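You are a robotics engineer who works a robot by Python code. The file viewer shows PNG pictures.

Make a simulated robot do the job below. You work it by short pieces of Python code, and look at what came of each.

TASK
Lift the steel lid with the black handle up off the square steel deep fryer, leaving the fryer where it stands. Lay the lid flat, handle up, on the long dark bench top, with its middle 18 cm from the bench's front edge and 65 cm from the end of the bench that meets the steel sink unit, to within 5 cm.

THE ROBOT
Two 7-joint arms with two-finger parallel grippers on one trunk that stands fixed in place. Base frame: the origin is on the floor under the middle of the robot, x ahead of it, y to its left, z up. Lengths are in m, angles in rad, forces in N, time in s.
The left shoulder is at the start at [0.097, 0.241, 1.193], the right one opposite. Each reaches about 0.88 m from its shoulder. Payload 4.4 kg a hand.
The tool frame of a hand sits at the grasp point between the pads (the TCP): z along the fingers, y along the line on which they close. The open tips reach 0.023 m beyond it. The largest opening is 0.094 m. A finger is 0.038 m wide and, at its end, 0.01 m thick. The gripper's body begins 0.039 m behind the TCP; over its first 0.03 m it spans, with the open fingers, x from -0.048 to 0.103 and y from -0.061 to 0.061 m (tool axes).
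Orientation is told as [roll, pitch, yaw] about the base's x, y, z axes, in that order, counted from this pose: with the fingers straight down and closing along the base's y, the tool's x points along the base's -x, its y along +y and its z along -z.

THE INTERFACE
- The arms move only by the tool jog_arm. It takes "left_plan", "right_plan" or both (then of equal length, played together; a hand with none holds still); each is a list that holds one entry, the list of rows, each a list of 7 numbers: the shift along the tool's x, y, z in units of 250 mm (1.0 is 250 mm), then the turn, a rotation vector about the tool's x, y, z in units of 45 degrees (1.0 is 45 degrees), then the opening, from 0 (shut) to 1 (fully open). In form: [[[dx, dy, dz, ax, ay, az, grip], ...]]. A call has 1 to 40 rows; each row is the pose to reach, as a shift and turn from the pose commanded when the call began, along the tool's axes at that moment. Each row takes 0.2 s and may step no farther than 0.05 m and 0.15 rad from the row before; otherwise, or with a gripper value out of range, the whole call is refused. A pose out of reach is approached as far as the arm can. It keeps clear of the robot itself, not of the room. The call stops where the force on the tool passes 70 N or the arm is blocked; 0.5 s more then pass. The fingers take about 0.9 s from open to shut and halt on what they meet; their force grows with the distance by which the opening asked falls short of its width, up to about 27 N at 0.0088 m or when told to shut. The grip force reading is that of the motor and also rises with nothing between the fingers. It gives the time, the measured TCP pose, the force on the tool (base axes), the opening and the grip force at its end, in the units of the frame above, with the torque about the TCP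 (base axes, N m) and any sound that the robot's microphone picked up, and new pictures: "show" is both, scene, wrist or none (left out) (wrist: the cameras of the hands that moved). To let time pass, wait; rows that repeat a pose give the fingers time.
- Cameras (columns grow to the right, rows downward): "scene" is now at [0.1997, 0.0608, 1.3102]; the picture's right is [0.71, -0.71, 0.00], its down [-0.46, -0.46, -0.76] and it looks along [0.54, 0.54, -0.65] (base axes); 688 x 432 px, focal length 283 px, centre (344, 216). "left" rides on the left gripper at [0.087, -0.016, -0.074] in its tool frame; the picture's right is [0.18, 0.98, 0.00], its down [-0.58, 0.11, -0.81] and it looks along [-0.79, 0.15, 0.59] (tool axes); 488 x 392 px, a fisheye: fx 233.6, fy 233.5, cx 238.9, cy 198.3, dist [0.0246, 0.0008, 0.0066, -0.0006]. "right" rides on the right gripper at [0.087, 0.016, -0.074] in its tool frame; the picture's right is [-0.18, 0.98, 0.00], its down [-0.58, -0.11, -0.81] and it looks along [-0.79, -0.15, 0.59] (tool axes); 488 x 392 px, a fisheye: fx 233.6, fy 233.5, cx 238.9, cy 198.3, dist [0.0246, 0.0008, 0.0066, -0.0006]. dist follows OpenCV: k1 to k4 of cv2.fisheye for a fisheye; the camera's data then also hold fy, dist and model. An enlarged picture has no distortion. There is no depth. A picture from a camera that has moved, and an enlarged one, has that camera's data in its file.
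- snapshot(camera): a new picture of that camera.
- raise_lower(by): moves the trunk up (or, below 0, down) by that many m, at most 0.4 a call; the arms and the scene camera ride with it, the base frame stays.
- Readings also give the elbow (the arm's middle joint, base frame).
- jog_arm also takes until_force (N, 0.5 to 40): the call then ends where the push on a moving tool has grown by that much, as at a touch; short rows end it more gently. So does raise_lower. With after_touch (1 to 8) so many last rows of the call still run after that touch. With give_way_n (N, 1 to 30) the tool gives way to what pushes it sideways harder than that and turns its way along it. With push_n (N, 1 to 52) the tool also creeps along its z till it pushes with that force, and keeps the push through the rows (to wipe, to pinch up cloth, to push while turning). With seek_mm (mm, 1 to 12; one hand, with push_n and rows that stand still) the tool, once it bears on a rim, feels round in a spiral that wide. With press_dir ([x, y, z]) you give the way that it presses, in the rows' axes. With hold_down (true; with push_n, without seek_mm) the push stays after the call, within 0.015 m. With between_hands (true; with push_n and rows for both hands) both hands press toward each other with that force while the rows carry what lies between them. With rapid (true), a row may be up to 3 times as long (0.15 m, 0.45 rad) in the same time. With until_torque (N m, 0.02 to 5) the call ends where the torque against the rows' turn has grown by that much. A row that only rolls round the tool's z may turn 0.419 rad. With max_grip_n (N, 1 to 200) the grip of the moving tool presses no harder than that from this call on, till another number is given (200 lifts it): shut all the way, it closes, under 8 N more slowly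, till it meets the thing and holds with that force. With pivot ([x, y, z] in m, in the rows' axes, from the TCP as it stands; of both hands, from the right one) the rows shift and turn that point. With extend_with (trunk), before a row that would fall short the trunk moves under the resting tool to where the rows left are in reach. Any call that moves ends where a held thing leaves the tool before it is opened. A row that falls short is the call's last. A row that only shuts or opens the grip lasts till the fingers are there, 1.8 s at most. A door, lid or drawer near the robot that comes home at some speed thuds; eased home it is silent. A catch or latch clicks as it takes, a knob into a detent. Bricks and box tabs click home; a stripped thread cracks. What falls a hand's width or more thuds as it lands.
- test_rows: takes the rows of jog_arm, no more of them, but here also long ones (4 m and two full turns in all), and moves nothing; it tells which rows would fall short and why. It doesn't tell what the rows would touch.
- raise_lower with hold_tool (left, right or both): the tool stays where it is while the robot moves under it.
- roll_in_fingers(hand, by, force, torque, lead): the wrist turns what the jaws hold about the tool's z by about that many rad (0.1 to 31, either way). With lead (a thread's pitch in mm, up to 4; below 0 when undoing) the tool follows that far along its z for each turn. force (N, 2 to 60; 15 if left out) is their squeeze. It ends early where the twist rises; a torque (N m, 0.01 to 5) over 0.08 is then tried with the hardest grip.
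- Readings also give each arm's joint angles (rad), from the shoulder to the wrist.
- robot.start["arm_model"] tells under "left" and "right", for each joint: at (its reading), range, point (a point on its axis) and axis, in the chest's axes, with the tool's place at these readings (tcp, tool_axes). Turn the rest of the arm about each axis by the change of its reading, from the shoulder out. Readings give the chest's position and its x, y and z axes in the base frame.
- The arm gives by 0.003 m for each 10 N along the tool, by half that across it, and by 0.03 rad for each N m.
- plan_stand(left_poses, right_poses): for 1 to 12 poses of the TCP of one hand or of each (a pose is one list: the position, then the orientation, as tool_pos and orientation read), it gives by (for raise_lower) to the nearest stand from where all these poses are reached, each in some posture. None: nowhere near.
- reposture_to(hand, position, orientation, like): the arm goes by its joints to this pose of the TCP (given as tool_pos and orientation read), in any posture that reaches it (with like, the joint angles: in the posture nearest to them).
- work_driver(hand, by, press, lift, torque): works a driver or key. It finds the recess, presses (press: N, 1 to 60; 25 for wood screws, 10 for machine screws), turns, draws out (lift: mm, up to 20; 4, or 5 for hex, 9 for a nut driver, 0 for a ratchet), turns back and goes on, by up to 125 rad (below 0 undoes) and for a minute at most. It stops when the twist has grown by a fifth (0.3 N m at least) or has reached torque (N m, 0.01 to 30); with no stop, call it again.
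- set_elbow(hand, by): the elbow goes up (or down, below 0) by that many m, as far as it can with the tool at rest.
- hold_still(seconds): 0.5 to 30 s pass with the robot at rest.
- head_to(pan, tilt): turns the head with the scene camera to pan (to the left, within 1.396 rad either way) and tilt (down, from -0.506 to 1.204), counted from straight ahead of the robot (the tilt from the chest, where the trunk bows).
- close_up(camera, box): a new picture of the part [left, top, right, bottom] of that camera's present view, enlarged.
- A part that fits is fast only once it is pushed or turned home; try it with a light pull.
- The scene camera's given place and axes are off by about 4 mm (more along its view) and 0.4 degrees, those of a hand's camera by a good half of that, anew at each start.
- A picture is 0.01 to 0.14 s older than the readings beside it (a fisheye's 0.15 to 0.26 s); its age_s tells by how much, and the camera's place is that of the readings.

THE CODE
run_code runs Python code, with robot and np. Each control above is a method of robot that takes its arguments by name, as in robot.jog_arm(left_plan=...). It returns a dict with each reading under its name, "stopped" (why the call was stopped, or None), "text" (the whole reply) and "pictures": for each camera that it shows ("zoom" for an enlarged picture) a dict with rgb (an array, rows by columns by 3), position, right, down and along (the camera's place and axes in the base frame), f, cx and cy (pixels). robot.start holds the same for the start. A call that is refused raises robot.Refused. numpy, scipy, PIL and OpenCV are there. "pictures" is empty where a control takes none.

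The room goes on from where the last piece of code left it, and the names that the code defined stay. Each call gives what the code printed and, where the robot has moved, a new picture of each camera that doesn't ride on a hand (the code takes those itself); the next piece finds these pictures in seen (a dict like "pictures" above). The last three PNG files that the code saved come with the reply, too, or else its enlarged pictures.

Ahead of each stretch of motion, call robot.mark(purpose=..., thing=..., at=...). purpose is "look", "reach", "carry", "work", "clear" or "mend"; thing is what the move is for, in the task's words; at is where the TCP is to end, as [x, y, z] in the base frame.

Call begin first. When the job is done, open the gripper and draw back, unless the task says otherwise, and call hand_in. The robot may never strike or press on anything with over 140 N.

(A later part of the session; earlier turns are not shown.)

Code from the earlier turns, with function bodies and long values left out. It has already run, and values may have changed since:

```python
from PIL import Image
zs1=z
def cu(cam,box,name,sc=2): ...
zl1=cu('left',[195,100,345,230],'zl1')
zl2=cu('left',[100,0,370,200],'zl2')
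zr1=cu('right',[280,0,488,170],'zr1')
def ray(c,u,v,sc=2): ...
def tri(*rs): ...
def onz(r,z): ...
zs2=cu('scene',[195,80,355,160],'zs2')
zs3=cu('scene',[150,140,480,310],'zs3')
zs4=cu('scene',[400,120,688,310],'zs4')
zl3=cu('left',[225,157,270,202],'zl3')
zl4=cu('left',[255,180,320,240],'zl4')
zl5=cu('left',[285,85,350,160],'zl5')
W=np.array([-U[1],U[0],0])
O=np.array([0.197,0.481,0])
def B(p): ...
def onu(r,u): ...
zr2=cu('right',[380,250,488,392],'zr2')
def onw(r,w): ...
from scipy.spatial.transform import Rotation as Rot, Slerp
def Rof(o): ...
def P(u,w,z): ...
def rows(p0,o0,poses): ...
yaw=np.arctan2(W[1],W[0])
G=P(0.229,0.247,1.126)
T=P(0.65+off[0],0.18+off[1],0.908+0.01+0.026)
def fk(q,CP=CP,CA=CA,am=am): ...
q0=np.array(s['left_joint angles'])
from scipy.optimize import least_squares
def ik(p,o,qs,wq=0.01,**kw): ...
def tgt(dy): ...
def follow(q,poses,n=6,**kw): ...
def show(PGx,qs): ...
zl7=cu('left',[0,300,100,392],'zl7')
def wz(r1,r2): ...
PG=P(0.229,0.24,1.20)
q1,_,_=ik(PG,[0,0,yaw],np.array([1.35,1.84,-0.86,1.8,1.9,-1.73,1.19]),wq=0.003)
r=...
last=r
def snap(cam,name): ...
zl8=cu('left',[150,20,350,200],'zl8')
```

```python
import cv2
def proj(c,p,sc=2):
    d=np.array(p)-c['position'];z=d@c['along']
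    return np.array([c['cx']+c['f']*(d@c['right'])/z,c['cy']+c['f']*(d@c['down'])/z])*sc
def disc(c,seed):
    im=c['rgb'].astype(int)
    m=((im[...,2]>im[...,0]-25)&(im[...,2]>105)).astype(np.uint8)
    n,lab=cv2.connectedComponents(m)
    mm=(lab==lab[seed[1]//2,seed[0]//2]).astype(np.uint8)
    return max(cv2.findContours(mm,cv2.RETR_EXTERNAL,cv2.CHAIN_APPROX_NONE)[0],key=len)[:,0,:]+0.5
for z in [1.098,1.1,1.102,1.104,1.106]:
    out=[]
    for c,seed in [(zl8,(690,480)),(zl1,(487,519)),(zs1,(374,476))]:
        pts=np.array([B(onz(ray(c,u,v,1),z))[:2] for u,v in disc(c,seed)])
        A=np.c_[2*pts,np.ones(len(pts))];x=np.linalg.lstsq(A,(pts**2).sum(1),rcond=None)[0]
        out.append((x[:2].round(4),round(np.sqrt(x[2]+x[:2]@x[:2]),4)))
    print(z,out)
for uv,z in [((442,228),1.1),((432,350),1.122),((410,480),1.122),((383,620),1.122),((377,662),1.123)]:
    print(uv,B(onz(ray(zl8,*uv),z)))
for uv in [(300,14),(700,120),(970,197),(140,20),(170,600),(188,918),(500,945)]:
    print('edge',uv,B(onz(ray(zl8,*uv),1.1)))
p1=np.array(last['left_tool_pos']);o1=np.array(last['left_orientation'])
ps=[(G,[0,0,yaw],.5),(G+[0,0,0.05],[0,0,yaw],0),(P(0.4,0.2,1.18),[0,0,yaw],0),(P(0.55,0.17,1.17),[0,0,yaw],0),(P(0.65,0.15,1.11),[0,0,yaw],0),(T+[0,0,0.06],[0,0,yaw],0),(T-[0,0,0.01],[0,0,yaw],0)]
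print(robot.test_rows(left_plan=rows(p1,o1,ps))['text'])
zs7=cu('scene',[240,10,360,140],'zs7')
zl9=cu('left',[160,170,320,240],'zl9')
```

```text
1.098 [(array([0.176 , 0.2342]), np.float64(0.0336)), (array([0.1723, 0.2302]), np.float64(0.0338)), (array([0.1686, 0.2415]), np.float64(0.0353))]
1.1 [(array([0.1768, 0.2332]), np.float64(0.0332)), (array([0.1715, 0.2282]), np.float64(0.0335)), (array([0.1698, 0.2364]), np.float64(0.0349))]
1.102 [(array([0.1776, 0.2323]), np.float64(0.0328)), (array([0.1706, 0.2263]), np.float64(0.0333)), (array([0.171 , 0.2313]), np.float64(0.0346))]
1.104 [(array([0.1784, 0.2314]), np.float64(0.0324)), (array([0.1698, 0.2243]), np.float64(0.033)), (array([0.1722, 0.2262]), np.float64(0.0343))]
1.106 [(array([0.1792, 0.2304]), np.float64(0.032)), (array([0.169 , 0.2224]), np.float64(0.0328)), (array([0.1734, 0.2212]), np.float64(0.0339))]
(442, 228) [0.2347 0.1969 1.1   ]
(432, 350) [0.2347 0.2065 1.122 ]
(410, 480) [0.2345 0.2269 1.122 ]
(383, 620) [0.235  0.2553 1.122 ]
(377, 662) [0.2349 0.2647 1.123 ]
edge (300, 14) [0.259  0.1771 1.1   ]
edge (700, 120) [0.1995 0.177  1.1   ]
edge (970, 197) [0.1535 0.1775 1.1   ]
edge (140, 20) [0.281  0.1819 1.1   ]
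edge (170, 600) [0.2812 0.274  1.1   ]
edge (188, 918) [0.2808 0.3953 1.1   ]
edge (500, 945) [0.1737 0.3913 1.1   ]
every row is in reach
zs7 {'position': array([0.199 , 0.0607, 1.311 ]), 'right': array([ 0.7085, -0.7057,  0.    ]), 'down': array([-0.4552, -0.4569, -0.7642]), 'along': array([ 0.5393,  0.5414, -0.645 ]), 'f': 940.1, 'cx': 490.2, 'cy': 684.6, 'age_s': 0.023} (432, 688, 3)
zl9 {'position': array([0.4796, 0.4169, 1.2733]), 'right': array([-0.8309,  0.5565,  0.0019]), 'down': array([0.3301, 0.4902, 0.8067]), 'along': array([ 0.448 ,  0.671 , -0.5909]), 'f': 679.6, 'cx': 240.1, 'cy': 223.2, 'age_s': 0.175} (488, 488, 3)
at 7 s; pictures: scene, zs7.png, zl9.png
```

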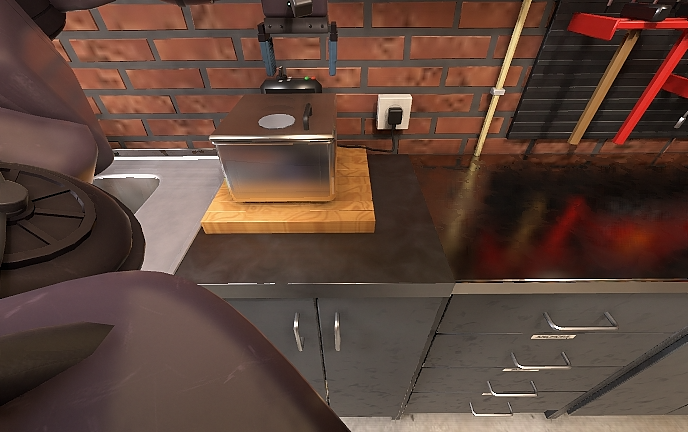

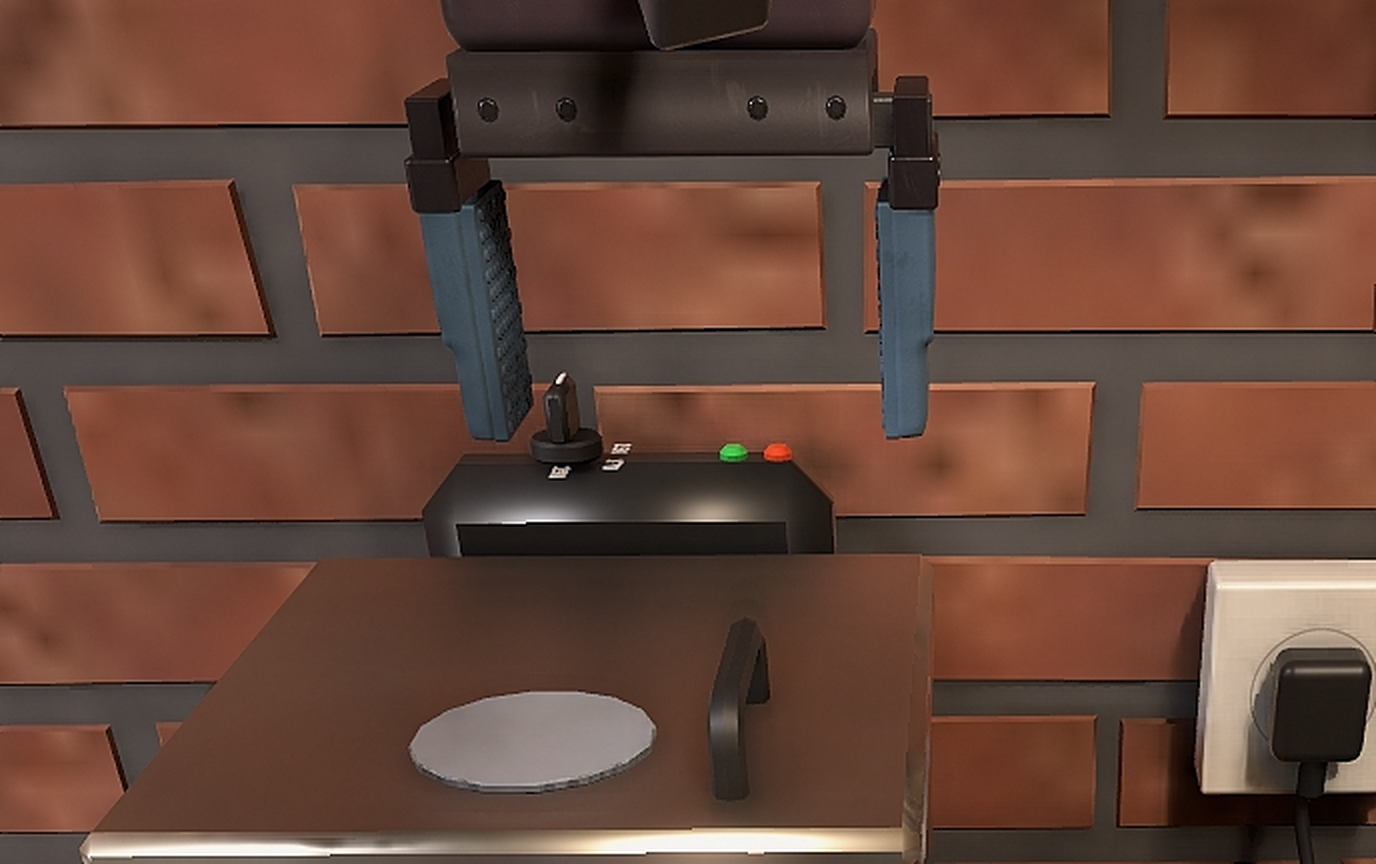

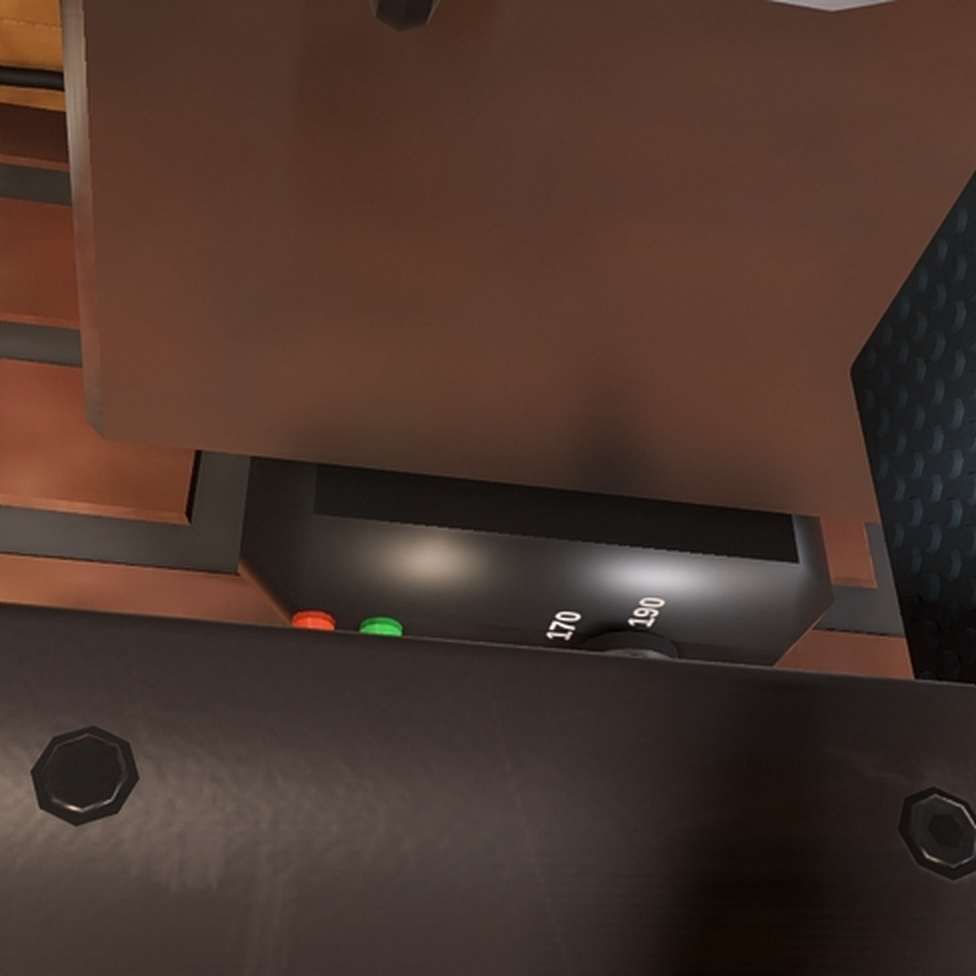

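```python
R1=Rof(o1)
for sy in [1,-1]:
    for sx in [1,-1]:
        pt=p1+R1@np.array([0.019*sx,0.047*sy,0.023])
        print(sx,sy,proj(zs7,pt).round(),proj(zl8,pt).round())
for a,b in [((505,440),(765,716)),((532,408),(661,877)),((886,436),(57,605))]:
    t=tri(ray(zs7,*a),ray(zl8,*b));print((R1.T@(t[0]-p1)).round(4),t[1])
za=cu('left',[60,90,400,300],'za')
zb=cu('left',[380,40,450,110],'zb')
zc=cu('left',[150,0,270,70],'zc')
```

```text
1 1 [523. 466.] [783. 708.]
-1 1 [548. 426.] [671. 877.]
1 -1 [889. 465.] [ 88. 596.]
-1 -1 [893. 426.] [117. 807.]
[0.019  0.0473 0.0189] [0.0039, 0.0039]
[-0.0173  0.0472  0.0197] [0.0035, 0.0035]
[ 0.0234 -0.0473  0.0147] [0.0007, 0.0007]
za {'position': array([0.4796, 0.4169, 1.2733]), 'right': array([-0.8309,  0.5565,  0.0019]), 'down': array([0.3301, 0.4902, 0.8067]), 'along': array([ 0.448 ,  0.671 , -0.5909]), 'f': 255.7, 'cx': 262.2, 'cy': 249.5, 'age_s': 0.175} (488, 488, 3)
zb {'position': array([0.4796, 0.4169, 1.2733]), 'right': array([-0.8309,  0.5565,  0.0019]), 'down': array([0.3301, 0.4902, 0.8067]), 'along': array([ 0.448 ,  0.671 , -0.5909]), 'f': 608.9, 'cx': -438.1, 'cy': 728.2, 'age_s': 0.175} (488, 488, 3)
zc {'position': array([0.4796, 0.4169, 1.2733]), 'right': array([-0.8309,  0.5565,  0.0019]), 'down': array([0.3301, 0.4902, 0.8067]), 'along': array([ 0.448 ,  0.671 , -0.5909]), 'f': 698.5, 'cx': 366.4, 'cy': 865.9, 'age_s': 0.175} (488, 488, 3)
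at 7 s; pictures: za.png, zb.png, zc.png
```

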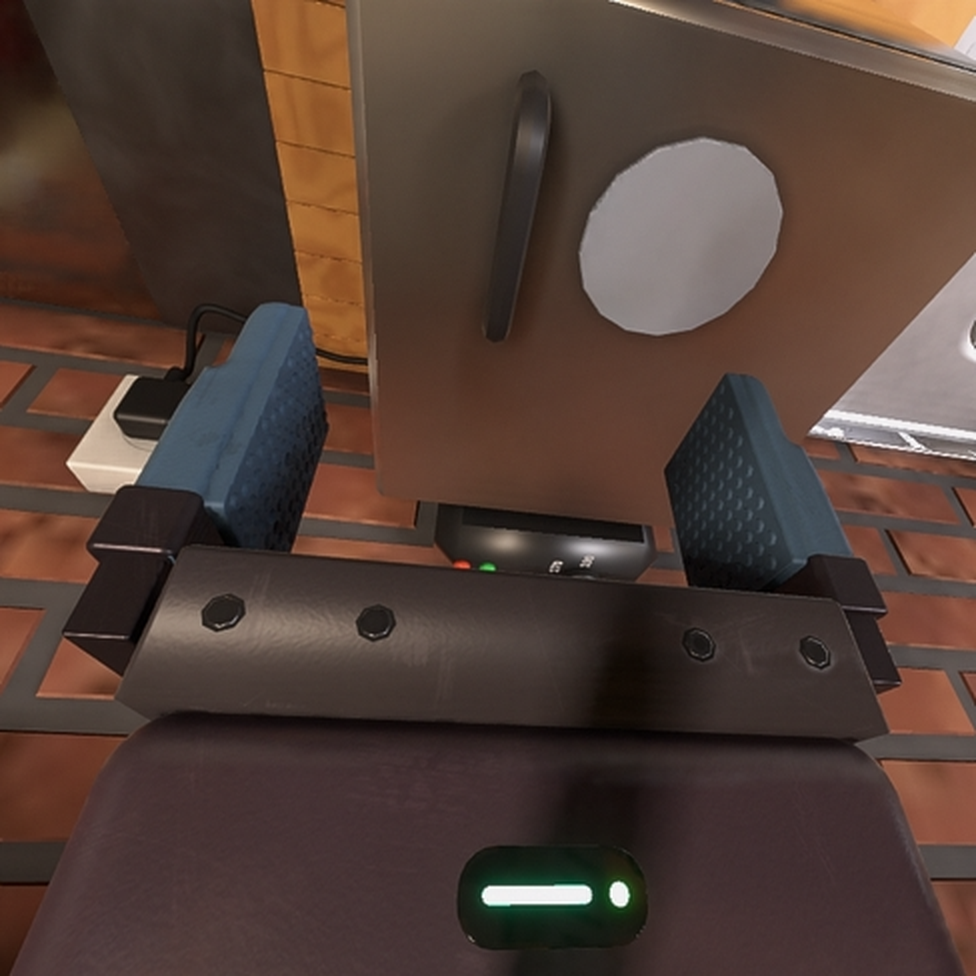

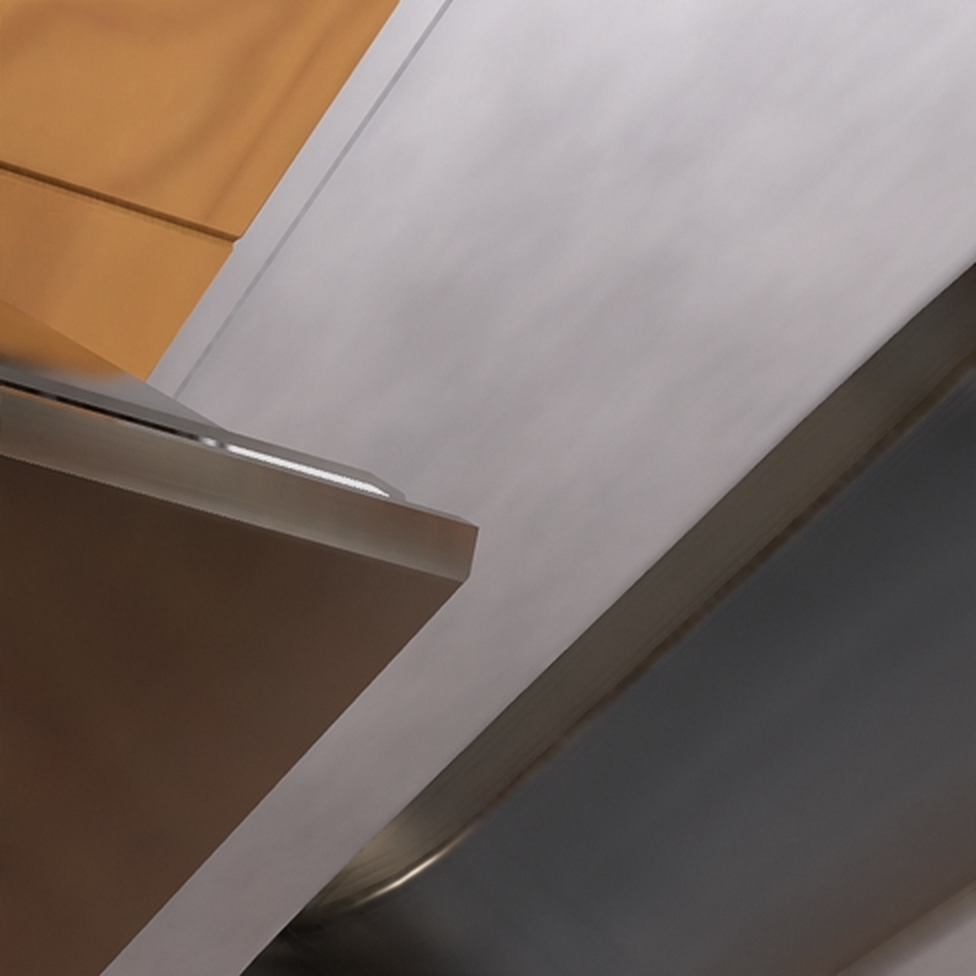

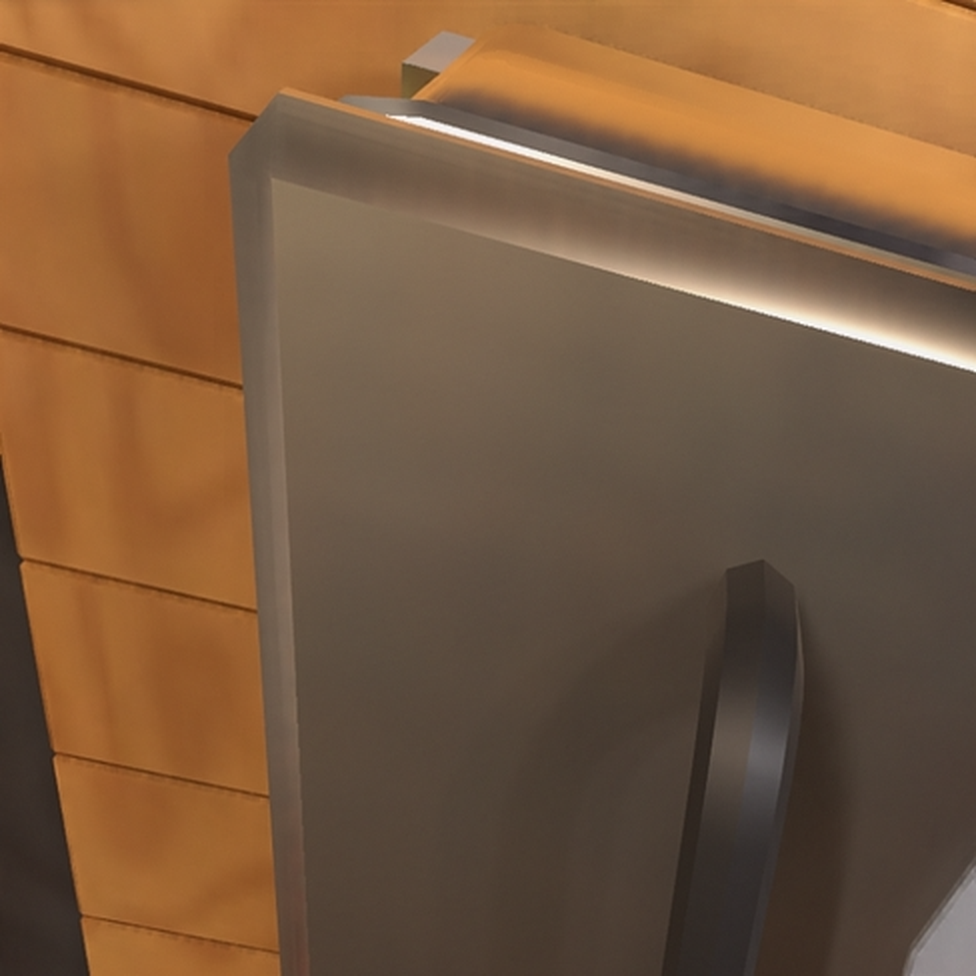

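```python
def corr(c,x):
    M=np.c_[c['right'],c['down'],c['along']]
    M2=M@Rot.from_rotvec(x[3:]).as_matrix()
    d=dict(c);d['position']=c['position']+M@x[:3];d['right'],d['down'],d['along']=M2.T
    return d
obs={
'FR':[(zs1,0,1114,653),(zl1,1,92,550),(zr1,2,800,615),(zc,1,272,177)],
'FL':[(zs2,0,129,559),(zl5,1,470,463),(zb,1,464,583)],
'BR':[(zs1,0,1152,108),(zl4,1,195,661),(zr1,2,803,856),(zl9,1,105,438)],
'ff':[(zs1,0,771,588),(zl3,1,302,292),(zc,1,760,597)],
'cR':[(zs2,0,1029,157),(zl4,1,472,646),(zl9,1,314,513)],
'cL':[(zs2,0,601,160),(zl9,1,797,562)],
'green':[(zs2,0,960,67),(zl4,1,650,759),(zl9,1,381,628)],
'red':[(zs2,0,1018,67),(zl4,1,559,785),(zl9,1,313,622)],
'joint':[(zs3,0,1273,674),(zl2,1,150,608),(zr1,2,121,665)],
'bFRt':[(zs3,0,939,414),(zl2,1,344,656),(zr1,2,380,625)],
'bFRb':[(zs3,0,934,463),(zl2,1,348,636),(zr1,2,360,608)],
'bFLt':[(zs3,0,209,419),(zl2,1,718,392)],
'bFLb':[(zs3,0,231,467),(zl2,1,707,377)],
's1':[(zs7,0,487,109),(za,1,815,652)],
's2':[(zs7,0,566,109),(za,1,699,644)],
's3':[(zs7,0,757,107),(za,1,375,622)],
's4':[(zs7,0,836,107),(za,1,223,612)],
't1':[(zs7,0,505,440),(zl8,1,765,716)],
't2':[(zs7,0,532,408),(zl8,1,661,877)],
}
names=list(obs)
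X0=np.array([tri(*[ray(c,u,v) for c,k,u,v in obs[n]])[0] for n in names])
sig=np.array([[.004,.004,.006,.007,.007,.007],[.0022,.0022,.003,.004,.004,.004],[.0022,.0022,.003,.004,.004,.004]])
def res(x):
    cs=x[:18].reshape(3,6);X=dict(zip(names,x[18:].reshape(-1,3)));out=list((cs/sig).ravel())
    for n in names:
        for c,k,u,v in obs[n]:
            sg=np.hypot(1.5,2*c['f']*0.0012)
            out+=list((proj(corr(c,cs[k]),X[n])-[u,v])/sg)
    t=lambda n:R1.T@(X[n]-p1)
    out+=[(t('s1')[1]+t('s4')[1])/.001,(t('s2')[1]+t('s3')[1])/.001,(t('t1')[0]+t('t2')[0])/.0015,(t('t1')[2]-.0225)/.001,(t('t2')[2]-.0225)/.001,(t('t1')[1]-.047)/.001,(t('t2')[1]-.047)/.001]
    out+=[(X[a][2]-X['FR'][2])/.0005 for a in ['FL','BR','ff']]+[(X[a][2]-X['joint'][2])/.001 for a in ['bFRb','bFLb']]
    return np.array(out)
sol=least_squares(res,np.r_[np.zeros(18),X0.ravel()],loss='soft_l1',x_scale=0.003)
cs=sol.x[:18].reshape(3,6);print(cs.round(4),np.sqrt(np.mean(sol.fun**2)),np.abs(sol.fun).max())
XX=dict(zip(names,sol.x[18:].reshape(-1,3)))
for n in names: print(n,B(XX[n]),(R1.T@(XX[n]-p1)).round(4) if n[0] in 'st' else '')
ZL=XX['FR'][2];ZB=XX['bFRb'][2]
c8=corr(zl8,cs[1])
for uv,z in [((442,228),0),((432,350),.022),((410,480),.022),((383,620),.022),((377,662),.021)]:
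    print(uv,B(onz(ray(c8,*uv),ZL+z)))
print('back foot',B(onz(ray(corr(zl3,cs[1]),619,608),ZL)),B(onz(ray(corr(zs1,cs[0]),820,397),ZL)))
c2=corr(zl2,cs[1])
print('bench corner',B(onz(ray(c2,655,98),ZB)),B(onz(ray(c2,722,335),ZB)),B(onz(ray(c2,826,695),ZB)))
print('front',B(onz(ray(corr(zs3,cs[0]),200,679),ZB)),B(onz(ray(corr(zs4,cs[0]),1370,737),ZB)))
print('BL',B(onz(ray(corr(zs2,cs[0]),424,207),ZL)))
```

```text
[[-0.0011  0.0012  0.0061 -0.0026  0.0025  0.006 ]
 [ 0.003   0.     -0.0012 -0.0035 -0.0043  0.0013]
 [-0.0006 -0.0001  0.0071 -0.0017 -0.0009 -0.0031]] 0.4638293540424129 2.3704751096361334
FR [0.2792 0.1769 1.0941] 
FL [0.0655 0.1789 1.0938] 
BR [0.2813 0.4067 1.0939] 
ff [0.232  0.1978 1.0943] 
cR [0.2333 0.4134 1.1036] 
cL [0.1155 0.4166 1.1022] 
green [0.2143 0.4349 1.1206] 
red [0.2303 0.4347 1.1207] 
joint [0.4895 0.0017 0.902 ] 
bFRt [0.3618 0.1294 0.9331] 
bFRb [0.3606 0.1271 0.9025] 
bFLt [0.013  0.1312 0.933 ] 
bFLb [0.0137 0.1309 0.9019] 
s1 [0.1895 0.2145 1.2487] [ 0.0259  0.0393 -0.0489]
s2 [0.2072 0.2146 1.2487] [ 0.0257  0.0216 -0.0488]
s3 [0.2506 0.2137 1.2491] [ 0.0267 -0.0219 -0.0493]
s4 [0.2683 0.2141 1.249 ] [ 0.0263 -0.0396 -0.0493]
t1 [0.181  0.2225 1.1778] [0.0181 0.0477 0.0221]
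t2 [0.1809 0.2596 1.1774] [-0.019   0.0477  0.0226]
(442, 228) [0.2319 0.198  1.0941]
(432, 350) [0.2317 0.2081 1.1161]
(410, 480) [0.2317 0.2294 1.1161]
(383, 620) [0.2323 0.2592 1.1161]
(377, 662) [0.232  0.2706 1.1151]
back foot [0.2326 0.2677 1.0941] [0.2333 0.2685 1.0941]
bench corner [-0.0026  0.0046  0.9025] [-0.0014  0.1154  0.9025] [3.000e-04 4.644e-01 9.025e-01]
front [0.0472 0.0037 0.9025] [ 0.8867 -0.0026  0.9025]
BL [0.0677 0.4041 1.0941]
at 7 s; pictures: none, as the robot has not moved
```

```python
yaw=0.786
G=P(0.232,0.257,1.1205)
cmd_p=PG.copy();cmd_o=np.array([0,0,0.7925])
def go(poses,**kw):
    global cmd_p,cmd_o,last
    r=robot.jog_arm(left_plan=rows(cmd_p,cmd_o,poses),**kw)
    last=r
    if r['stopped']:
        cmd_p=np.array(r['left_tool_pos']);cmd_o=np.array(poses[-1][1])
    else:
        cmd_p=np.array(poses[-1][0]);cmd_o=np.array(poses[-1][1])
    print('\n'.join(l for l in r['text'].split('\n') if not l.startswith(('right_','chest','head','trunk'))))
    print('B',B(r['left_tool_pos']))
    return r
ss=lambda a:(lambda t:t*t*(3-2*t))(np.clip(a,0,1))
n=8;poses=[]
for i in range(1,n+1):
    a=i/n
    p=cmd_p+(G-cmd_p)*np.array([ss(a*1.5),ss(a*1.5),ss(a)])
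    poses.append((p,[0,0,cmd_o[2]+(yaw-cmd_o[2])*ss(a*1.5)],1-0.67*min(1,a*1.6)))
robot.mark(purpose='reach',thing='black handle of the steel lid',at=[float(x) for x in G])
r=go(poses)
zd=cu('left',[150,90,330,240],'zd')
ze=cu('scene',[260,60,360,140],'ze')
```

```text
t: 9.2
left_tool_pos: [0.5424, 0.5001, 1.1199]
left_orientation: [0.002, 0.0, 0.787]
left_wrist_force: [-0.1, -0.2, 0.1]
left_wrist_torque: [0.02, -0.01, -0.01]
left_grip_width: 0.031
left_finger_force: 0.0
left_joint angles: [1.178, 1.82, -0.866, 1.822, 1.833, -1.548, 1.155]
left_elbow: [0.2087, 0.5961, 1.2809]
left joints allow a turn about the tool's z of: [4.014, -1.745]
B [0.2325 0.2561 1.1199]
zd {'position': array([0.4916, 0.4276, 1.1942]), 'right': array([-0.8257,  0.5641,  0.0012]), 'down': array([0.3337, 0.487 , 0.8072]), 'along': array([ 0.4547,  0.6669, -0.5904]), 'f': 561.1, 'cx': 240.5, 'cy': 337.7, 'age_s': 0.184} (488, 488, 3)
ze {'position': array([0.199 , 0.0608, 1.311 ]), 'right': array([ 0.7085, -0.7057,  0.    ]), 'down': array([-0.4552, -0.457 , -0.7642]), 'along': array([ 0.5393,  0.5414, -0.645 ]), 'f': 1527.7, 'cx': 527.6, 'cy': 842.4, 'age_s': 0.033} (432, 688, 3)
at 9 s; pictures: scene, zd.png, ze.png
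```

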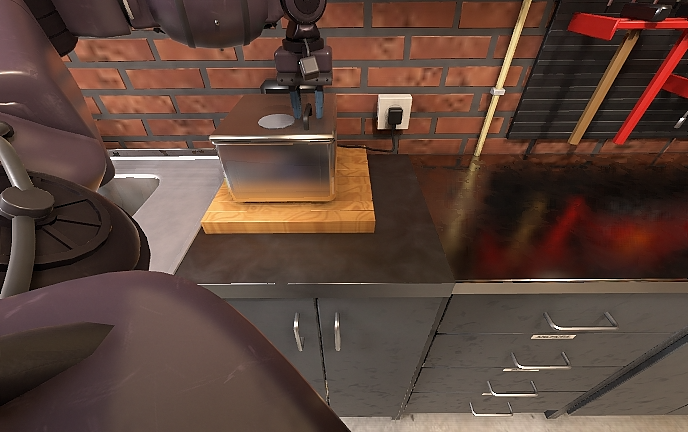

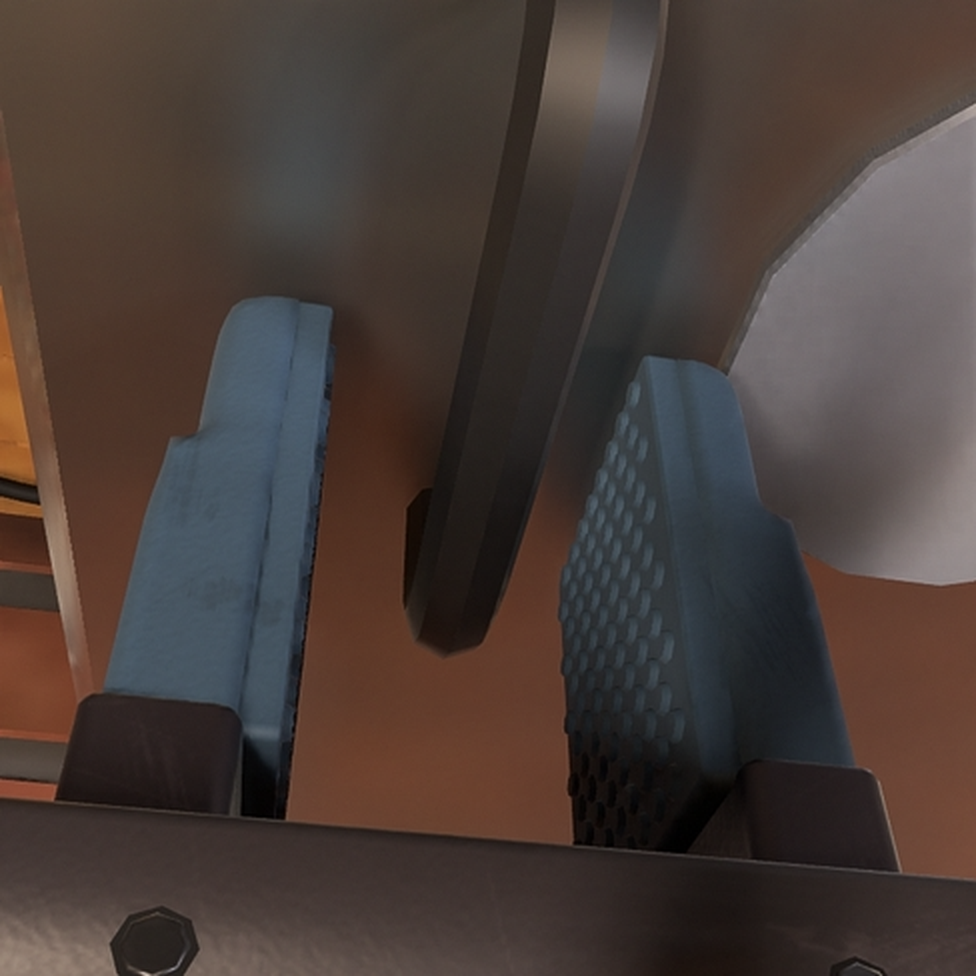

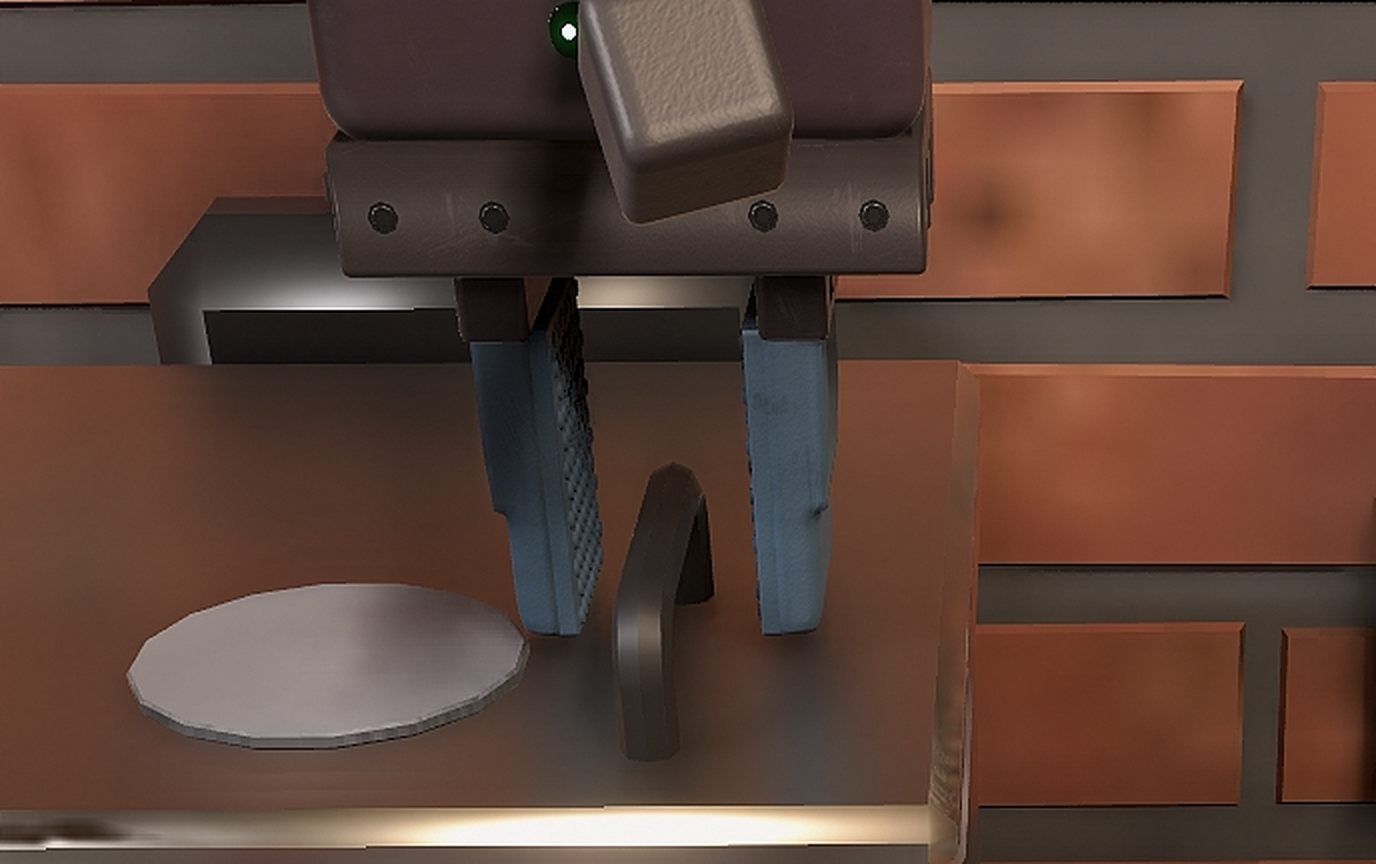

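```python
r=go([(G,[0,0,yaw],0)])
zg0=cu('left',[60,20,440,240],'zg0')
if 0.004<r['left_grip_width']<0.014:
    L=G+np.array([0,0,0.05])-0.004*W
    robot.mark(purpose='carry',thing='steel lid',at=[float(x) for x in L])
    n=7
    poses=[(G+np.array([0,0,0.05])*ss(i/n)-0.004*W*ss((i/n-0.4)/0.6),[0,0,yaw],0) for i in range(1,n+1)]
    r=go(poses)
    zg1=cu('left',[60,20,440,240],'zg1')
    zg2=cu('scene',[170,20,400,240],'zg2')
```

```text
t: 10.2
left_tool_pos: [0.5424, 0.5002, 1.1197]
left_orientation: [0.002, 0.0, 0.787]
left_wrist_force: [-0.4, 0.3, -0.4]
left_mean force: [-0.06, 0.21, -0.09]
left_wrist_torque: [-0.02, 0.01, 0.03]
left_grip_width: 0.0098
left_finger_force: 27.3
left_joint angles: [1.176, 1.82, -0.866, 1.822, 1.833, -1.546, 1.155]
left_elbow: [0.2087, 0.5961, 1.2809]
left joints allow a turn about the tool's z of: [4.014, -1.745]
B [0.2325 0.2562 1.1197]
zg0 {'position': array([0.4917, 0.4276, 1.194 ]), 'right': array([-0.8258,  0.5639,  0.0013]), 'down': array([0.3337, 0.4871, 0.8071]), 'along': array([ 0.4545,  0.667 , -0.5905]), 'f': 180.4, 'cx': 219.7, 'cy': 341.4, 'age_s': 0.185} (488, 488, 3)
t: 12.0
left_tool_pos: [0.5399, 0.498, 1.1696]
left_orientation: [-0.001, -0.003, 0.784]
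left_wrist_force: [-0.2, -0.5, -3.1]
left_wrist_torque: [-0.23, -0.05, 0.0]
left_grip_width: 0.0098
left_finger_force: 27.4
left_joint angles: [1.239, 1.829, -0.805, 1.796, 1.868, -1.665, 1.161]
left_elbow: [0.2071, 0.5966, 1.2906]
left joints allow a turn about the tool's z of: [4.189, -1.745]
B [0.2322 0.2529 1.1696]
zg1 {'position': array([0.4876, 0.4257, 1.2431]), 'right': array([-0.8254,  0.5646, -0.0032]), 'down': array([0.3318, 0.4897, 0.8063]), 'along': array([ 0.4568,  0.6645, -0.5915]), 'f': 180.4, 'cx': 219.7, 'cy': 341.4, 'age_s': 0.188} (488, 488, 3)
zg2 {'position': array([0.1993, 0.061 , 1.3109]), 'right': array([ 0.7085, -0.7057,  0.    ]), 'down': array([-0.4553, -0.4571, -0.764 ]), 'along': array([ 0.5392,  0.5413, -0.6452]), 'f': 555.5, 'cx': 459.9, 'cy': 384.9, 'age_s': 0.036} (432, 688, 3)
at 12 s; pictures: scene, zg0.png, zg1.png, zg2.png
```

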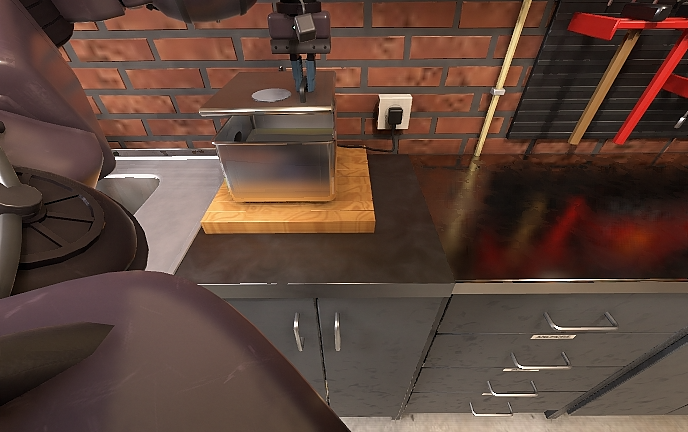

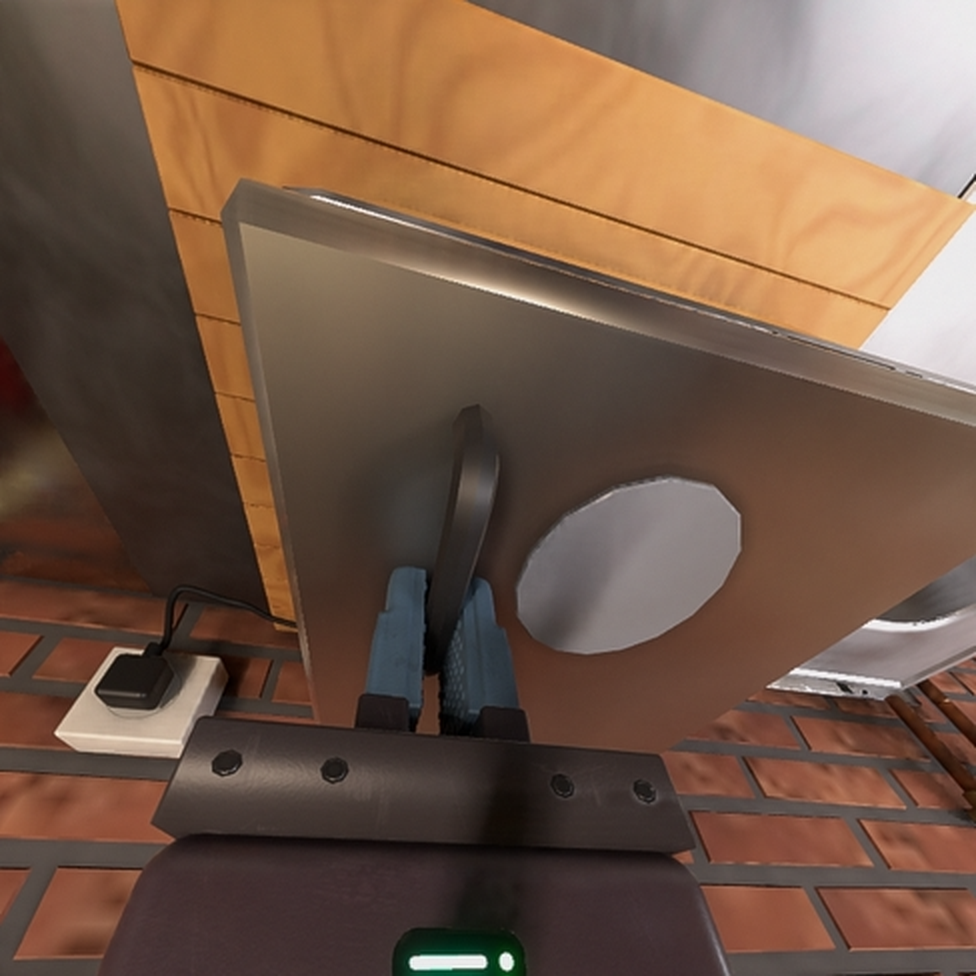

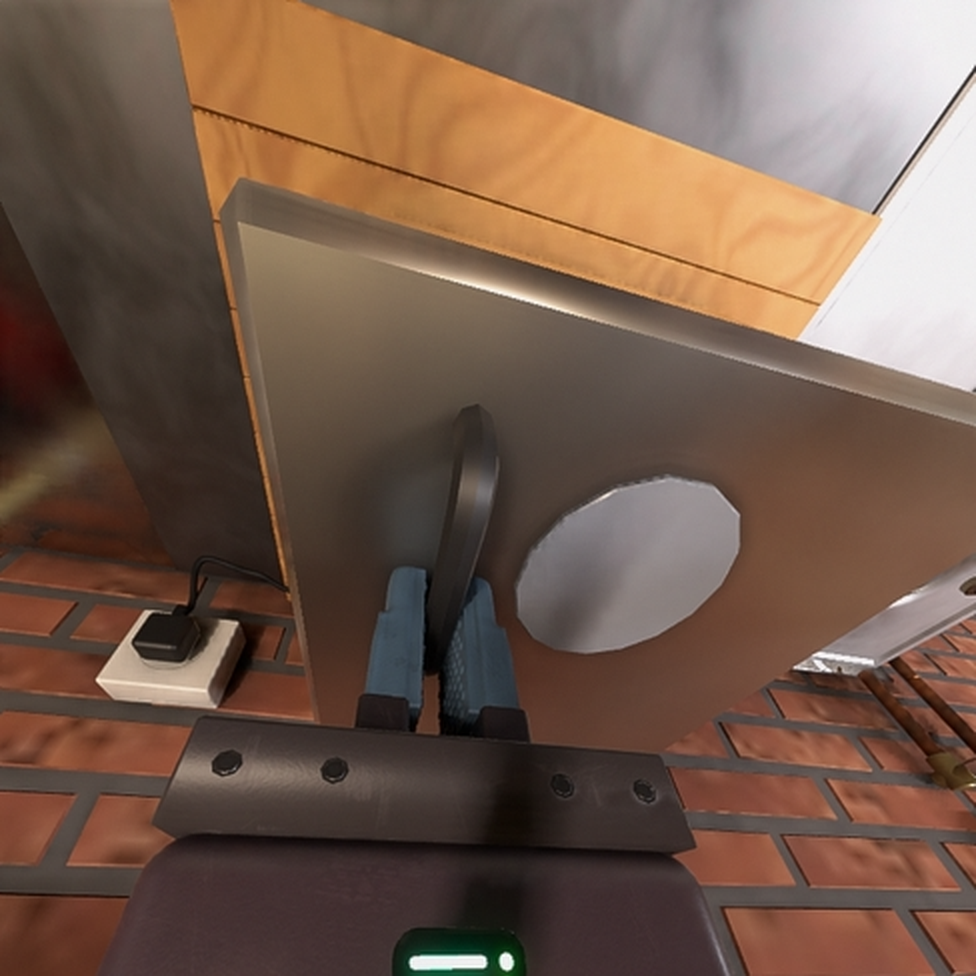

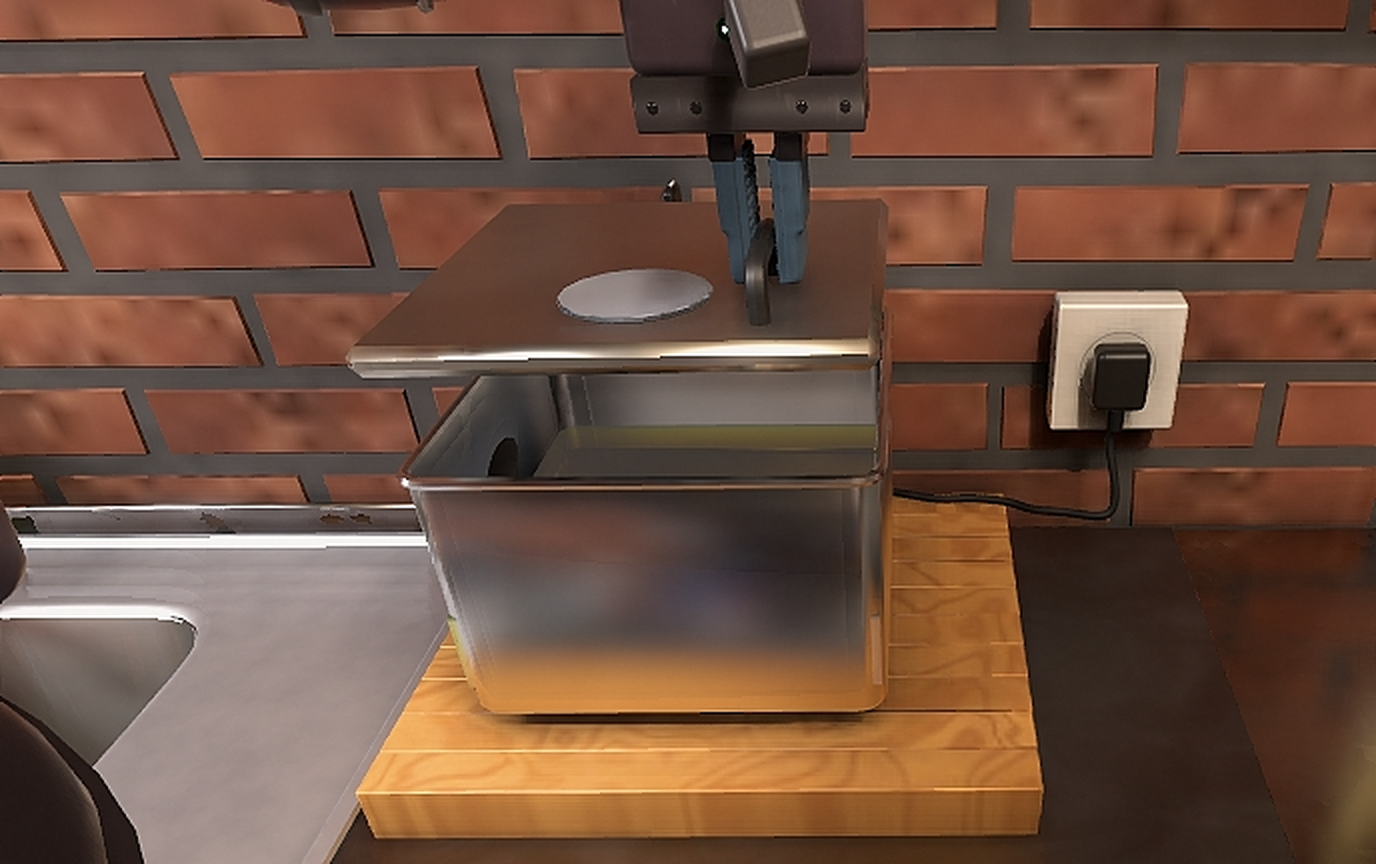

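```python
T=P(0.7075,0.144,0.936)
b0=B(cmd_p)
n=24;poses=[]
for i in range(1,n+1):
    a=i/n
    u=b0[0]+(0.7075-b0[0])*ss(a/0.85)
    w=b0[1]+(0.144-b0[1])*ss(a/0.6)
    z=b0[2]+(0.962-b0[2])*ss((a-0.42)/0.58)
    poses.append((P(u,w,z),[0,0,yaw],0))
q=np.array(last['left_joint angles'])
for p,o,g in poses:
    q,e1,e2=ik(p,o,q)
    print(B(p).round(3),q.round(2),round(e1,4),'elbow',B(fk(q)[2][3]).round(3))
print(robot.test_rows(left_plan=rows(cmd_p,cmd_o,poses+[(T-[0,0,0.008],[0,0,yaw],0)]))['text'])
```

```text
[0.235 0.252 1.17 ] [ 1.25  1.81 -0.8   1.79  1.86 -1.68  1.17] 0.0 elbow [-0.069  0.091  1.286]
[0.245 0.247 1.17 ] [ 1.26  1.79 -0.8   1.79  1.86 -1.69  1.19] 0.0 elbow [-0.063  0.095  1.282]
[0.26  0.241 1.17 ] [ 1.28  1.75 -0.79  1.8   1.84 -1.71  1.24] 0.0 elbow [-0.054  0.103  1.276]
[0.28  0.232 1.17 ] [ 1.31  1.7  -0.79  1.81  1.83 -1.73  1.29] 0.0 elbow [-0.04   0.112  1.269]
[0.304 0.223 1.17 ] [ 1.35  1.64 -0.79  1.82  1.81 -1.76  1.36] 0.0 elbow [-0.021  0.123  1.26 ]
[0.331 0.212 1.17 ] [ 1.39  1.57 -0.8   1.81  1.79 -1.79  1.42] 0.0 elbow [0.003 0.134 1.252]
[0.362 0.201 1.17 ] [ 1.43  1.49 -0.82  1.8   1.76 -1.81  1.49] 0.0 elbow [0.031 0.145 1.244]
[0.394 0.19  1.17 ] [ 1.48  1.4  -0.84  1.78  1.74 -1.83  1.55] 0.0 elbow [0.062 0.153 1.237]
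[0.428 0.178 1.17 ] [ 1.52  1.31 -0.86  1.74  1.71 -1.85  1.6 ] 0.0 elbow [0.096 0.158 1.232]
[0.463 0.168 1.17 ] [ 1.57  1.22 -0.88  1.69  1.69 -1.86  1.63] 0.0 elbow [0.132 0.16  1.229]
[0.498 0.159 1.168] [ 1.61  1.13 -0.91  1.62  1.66 -1.87  1.66] 0.0 elbow [0.166 0.158 1.226]
[0.532 0.152 1.16 ] [ 1.64  1.04 -0.94  1.55  1.62 -1.86  1.67] 0.0 elbow [0.2   0.154 1.222]
[0.565 0.147 1.147] [ 1.65  0.96 -0.97  1.47  1.59 -1.84  1.66] 0.0 elbow [0.231 0.147 1.216]
[0.596 0.144 1.13 ] [ 1.67  0.88 -1.    1.38  1.55 -1.81  1.64] 0.0 elbow [0.259 0.138 1.21 ]
[0.625 0.144 1.111] [ 1.68  0.8  -1.02  1.28  1.51 -1.78  1.61] 0.0 elbow [0.286 0.128 1.202]
[0.651 0.144 1.089] [ 1.68  0.73 -1.05  1.17  1.48 -1.75  1.57] 0.0 elbow [0.31  0.116 1.194]
[0.672 0.144 1.067] [ 1.68  0.66 -1.07  1.08  1.46 -1.71  1.54] 0.0 elbow [0.33  0.104 1.185]
[0.689 0.144 1.045] [ 1.68  0.6  -1.09  0.99  1.43 -1.67  1.5 ] 0.0 elbow [0.348 0.092 1.176]
[0.701 0.144 1.023] [ 1.67  0.55 -1.1   0.91  1.42 -1.64  1.47] 0.0 elbow [0.36  0.082 1.167]
[0.707 0.144 1.004] [ 1.65  0.52 -1.11  0.87  1.41 -1.61  1.46] 0.0 elbow [0.367 0.076 1.158]
[0.708 0.144 0.987] [ 1.63  0.51 -1.12  0.86  1.4  -1.58  1.45] 0.0 elbow [0.368 0.074 1.15 ]
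[0.708 0.144 0.974] [ 1.62  0.5  -1.12  0.85  1.39 -1.57  1.45] 0.0 elbow [0.368 0.072 1.143]
[0.708 0.144 0.965] [ 1.61  0.5  -1.13  0.84  1.39 -1.55  1.44] 0.0 elbow [0.368 0.071 1.139]
[0.708 0.144 0.962] [ 1.61  0.5  -1.13  0.84  1.38 -1.55  1.44] 0.0 elbow [0.368 0.071 1.138]
every row is in reach
at 12 s; pictures: scene
```

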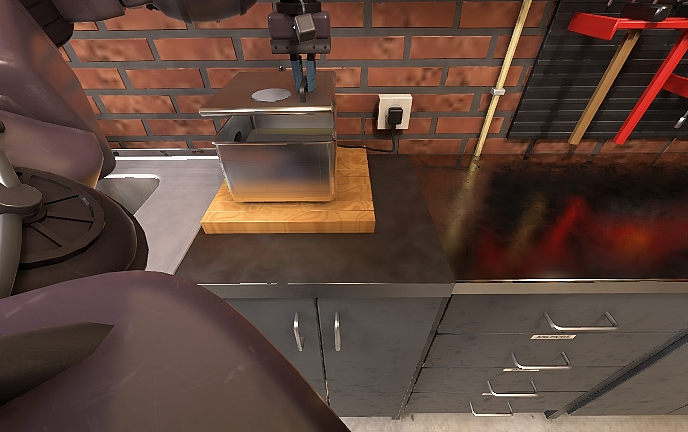

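```python
robot.mark(purpose='carry',thing='steel lid',at=[float(x) for x in T])
r=go(poses)
l2=snap('left','l2')
zh=cu('scene',[400,100,688,310],'zh')
zi=cu('right',[200,20,420,220],'zi')
```

```text
t: 17.1
left_tool_pos: [0.8033, 0.0859, 0.9611]
left_orientation: [-0.001, -0.003, 0.784]
left_wrist_force: [-0.7, -1.0, -3.8]
left_wrist_torque: [-0.23, -0.08, -0.01]
left_grip_width: 0.0098
left_finger_force: 26.5
left_joint angles: [1.613, 0.499, -1.145, 0.845, 1.395, -1.539, 1.447]
left_elbow: [0.51, 0.276, 1.1385]
left joints allow a turn about the tool's z of: [4.363, -1.571]
B [0.7091 0.1443 0.9611]
zh {'position': array([0.2001, 0.0609, 1.31  ]), 'right': array([ 7.085e-01, -7.057e-01, -1.000e-04]), 'down': array([-0.4554, -0.4571, -0.764 ]), 'along': array([ 0.5391,  0.5414, -0.6452]), 'f': 582.0, 'cx': -19.7, 'cy': 238.6, 'age_s': 0.042} (432, 688, 3)
zi {'position': array([0.371 , 0.0172, 1.4005]), 'right': array([0.1852, 0.9827, 0.0016]), 'down': array([ 0.5814, -0.1109,  0.806 ]), 'along': array([ 0.7922, -0.1484, -0.5919]), 'f': 336.7, 'cx': 69.3, 'cy': 430.6, 'age_s': 0.183} (488, 488, 3)
at 17 s; pictures: scene, l2.png, zh.png, zi.png
```

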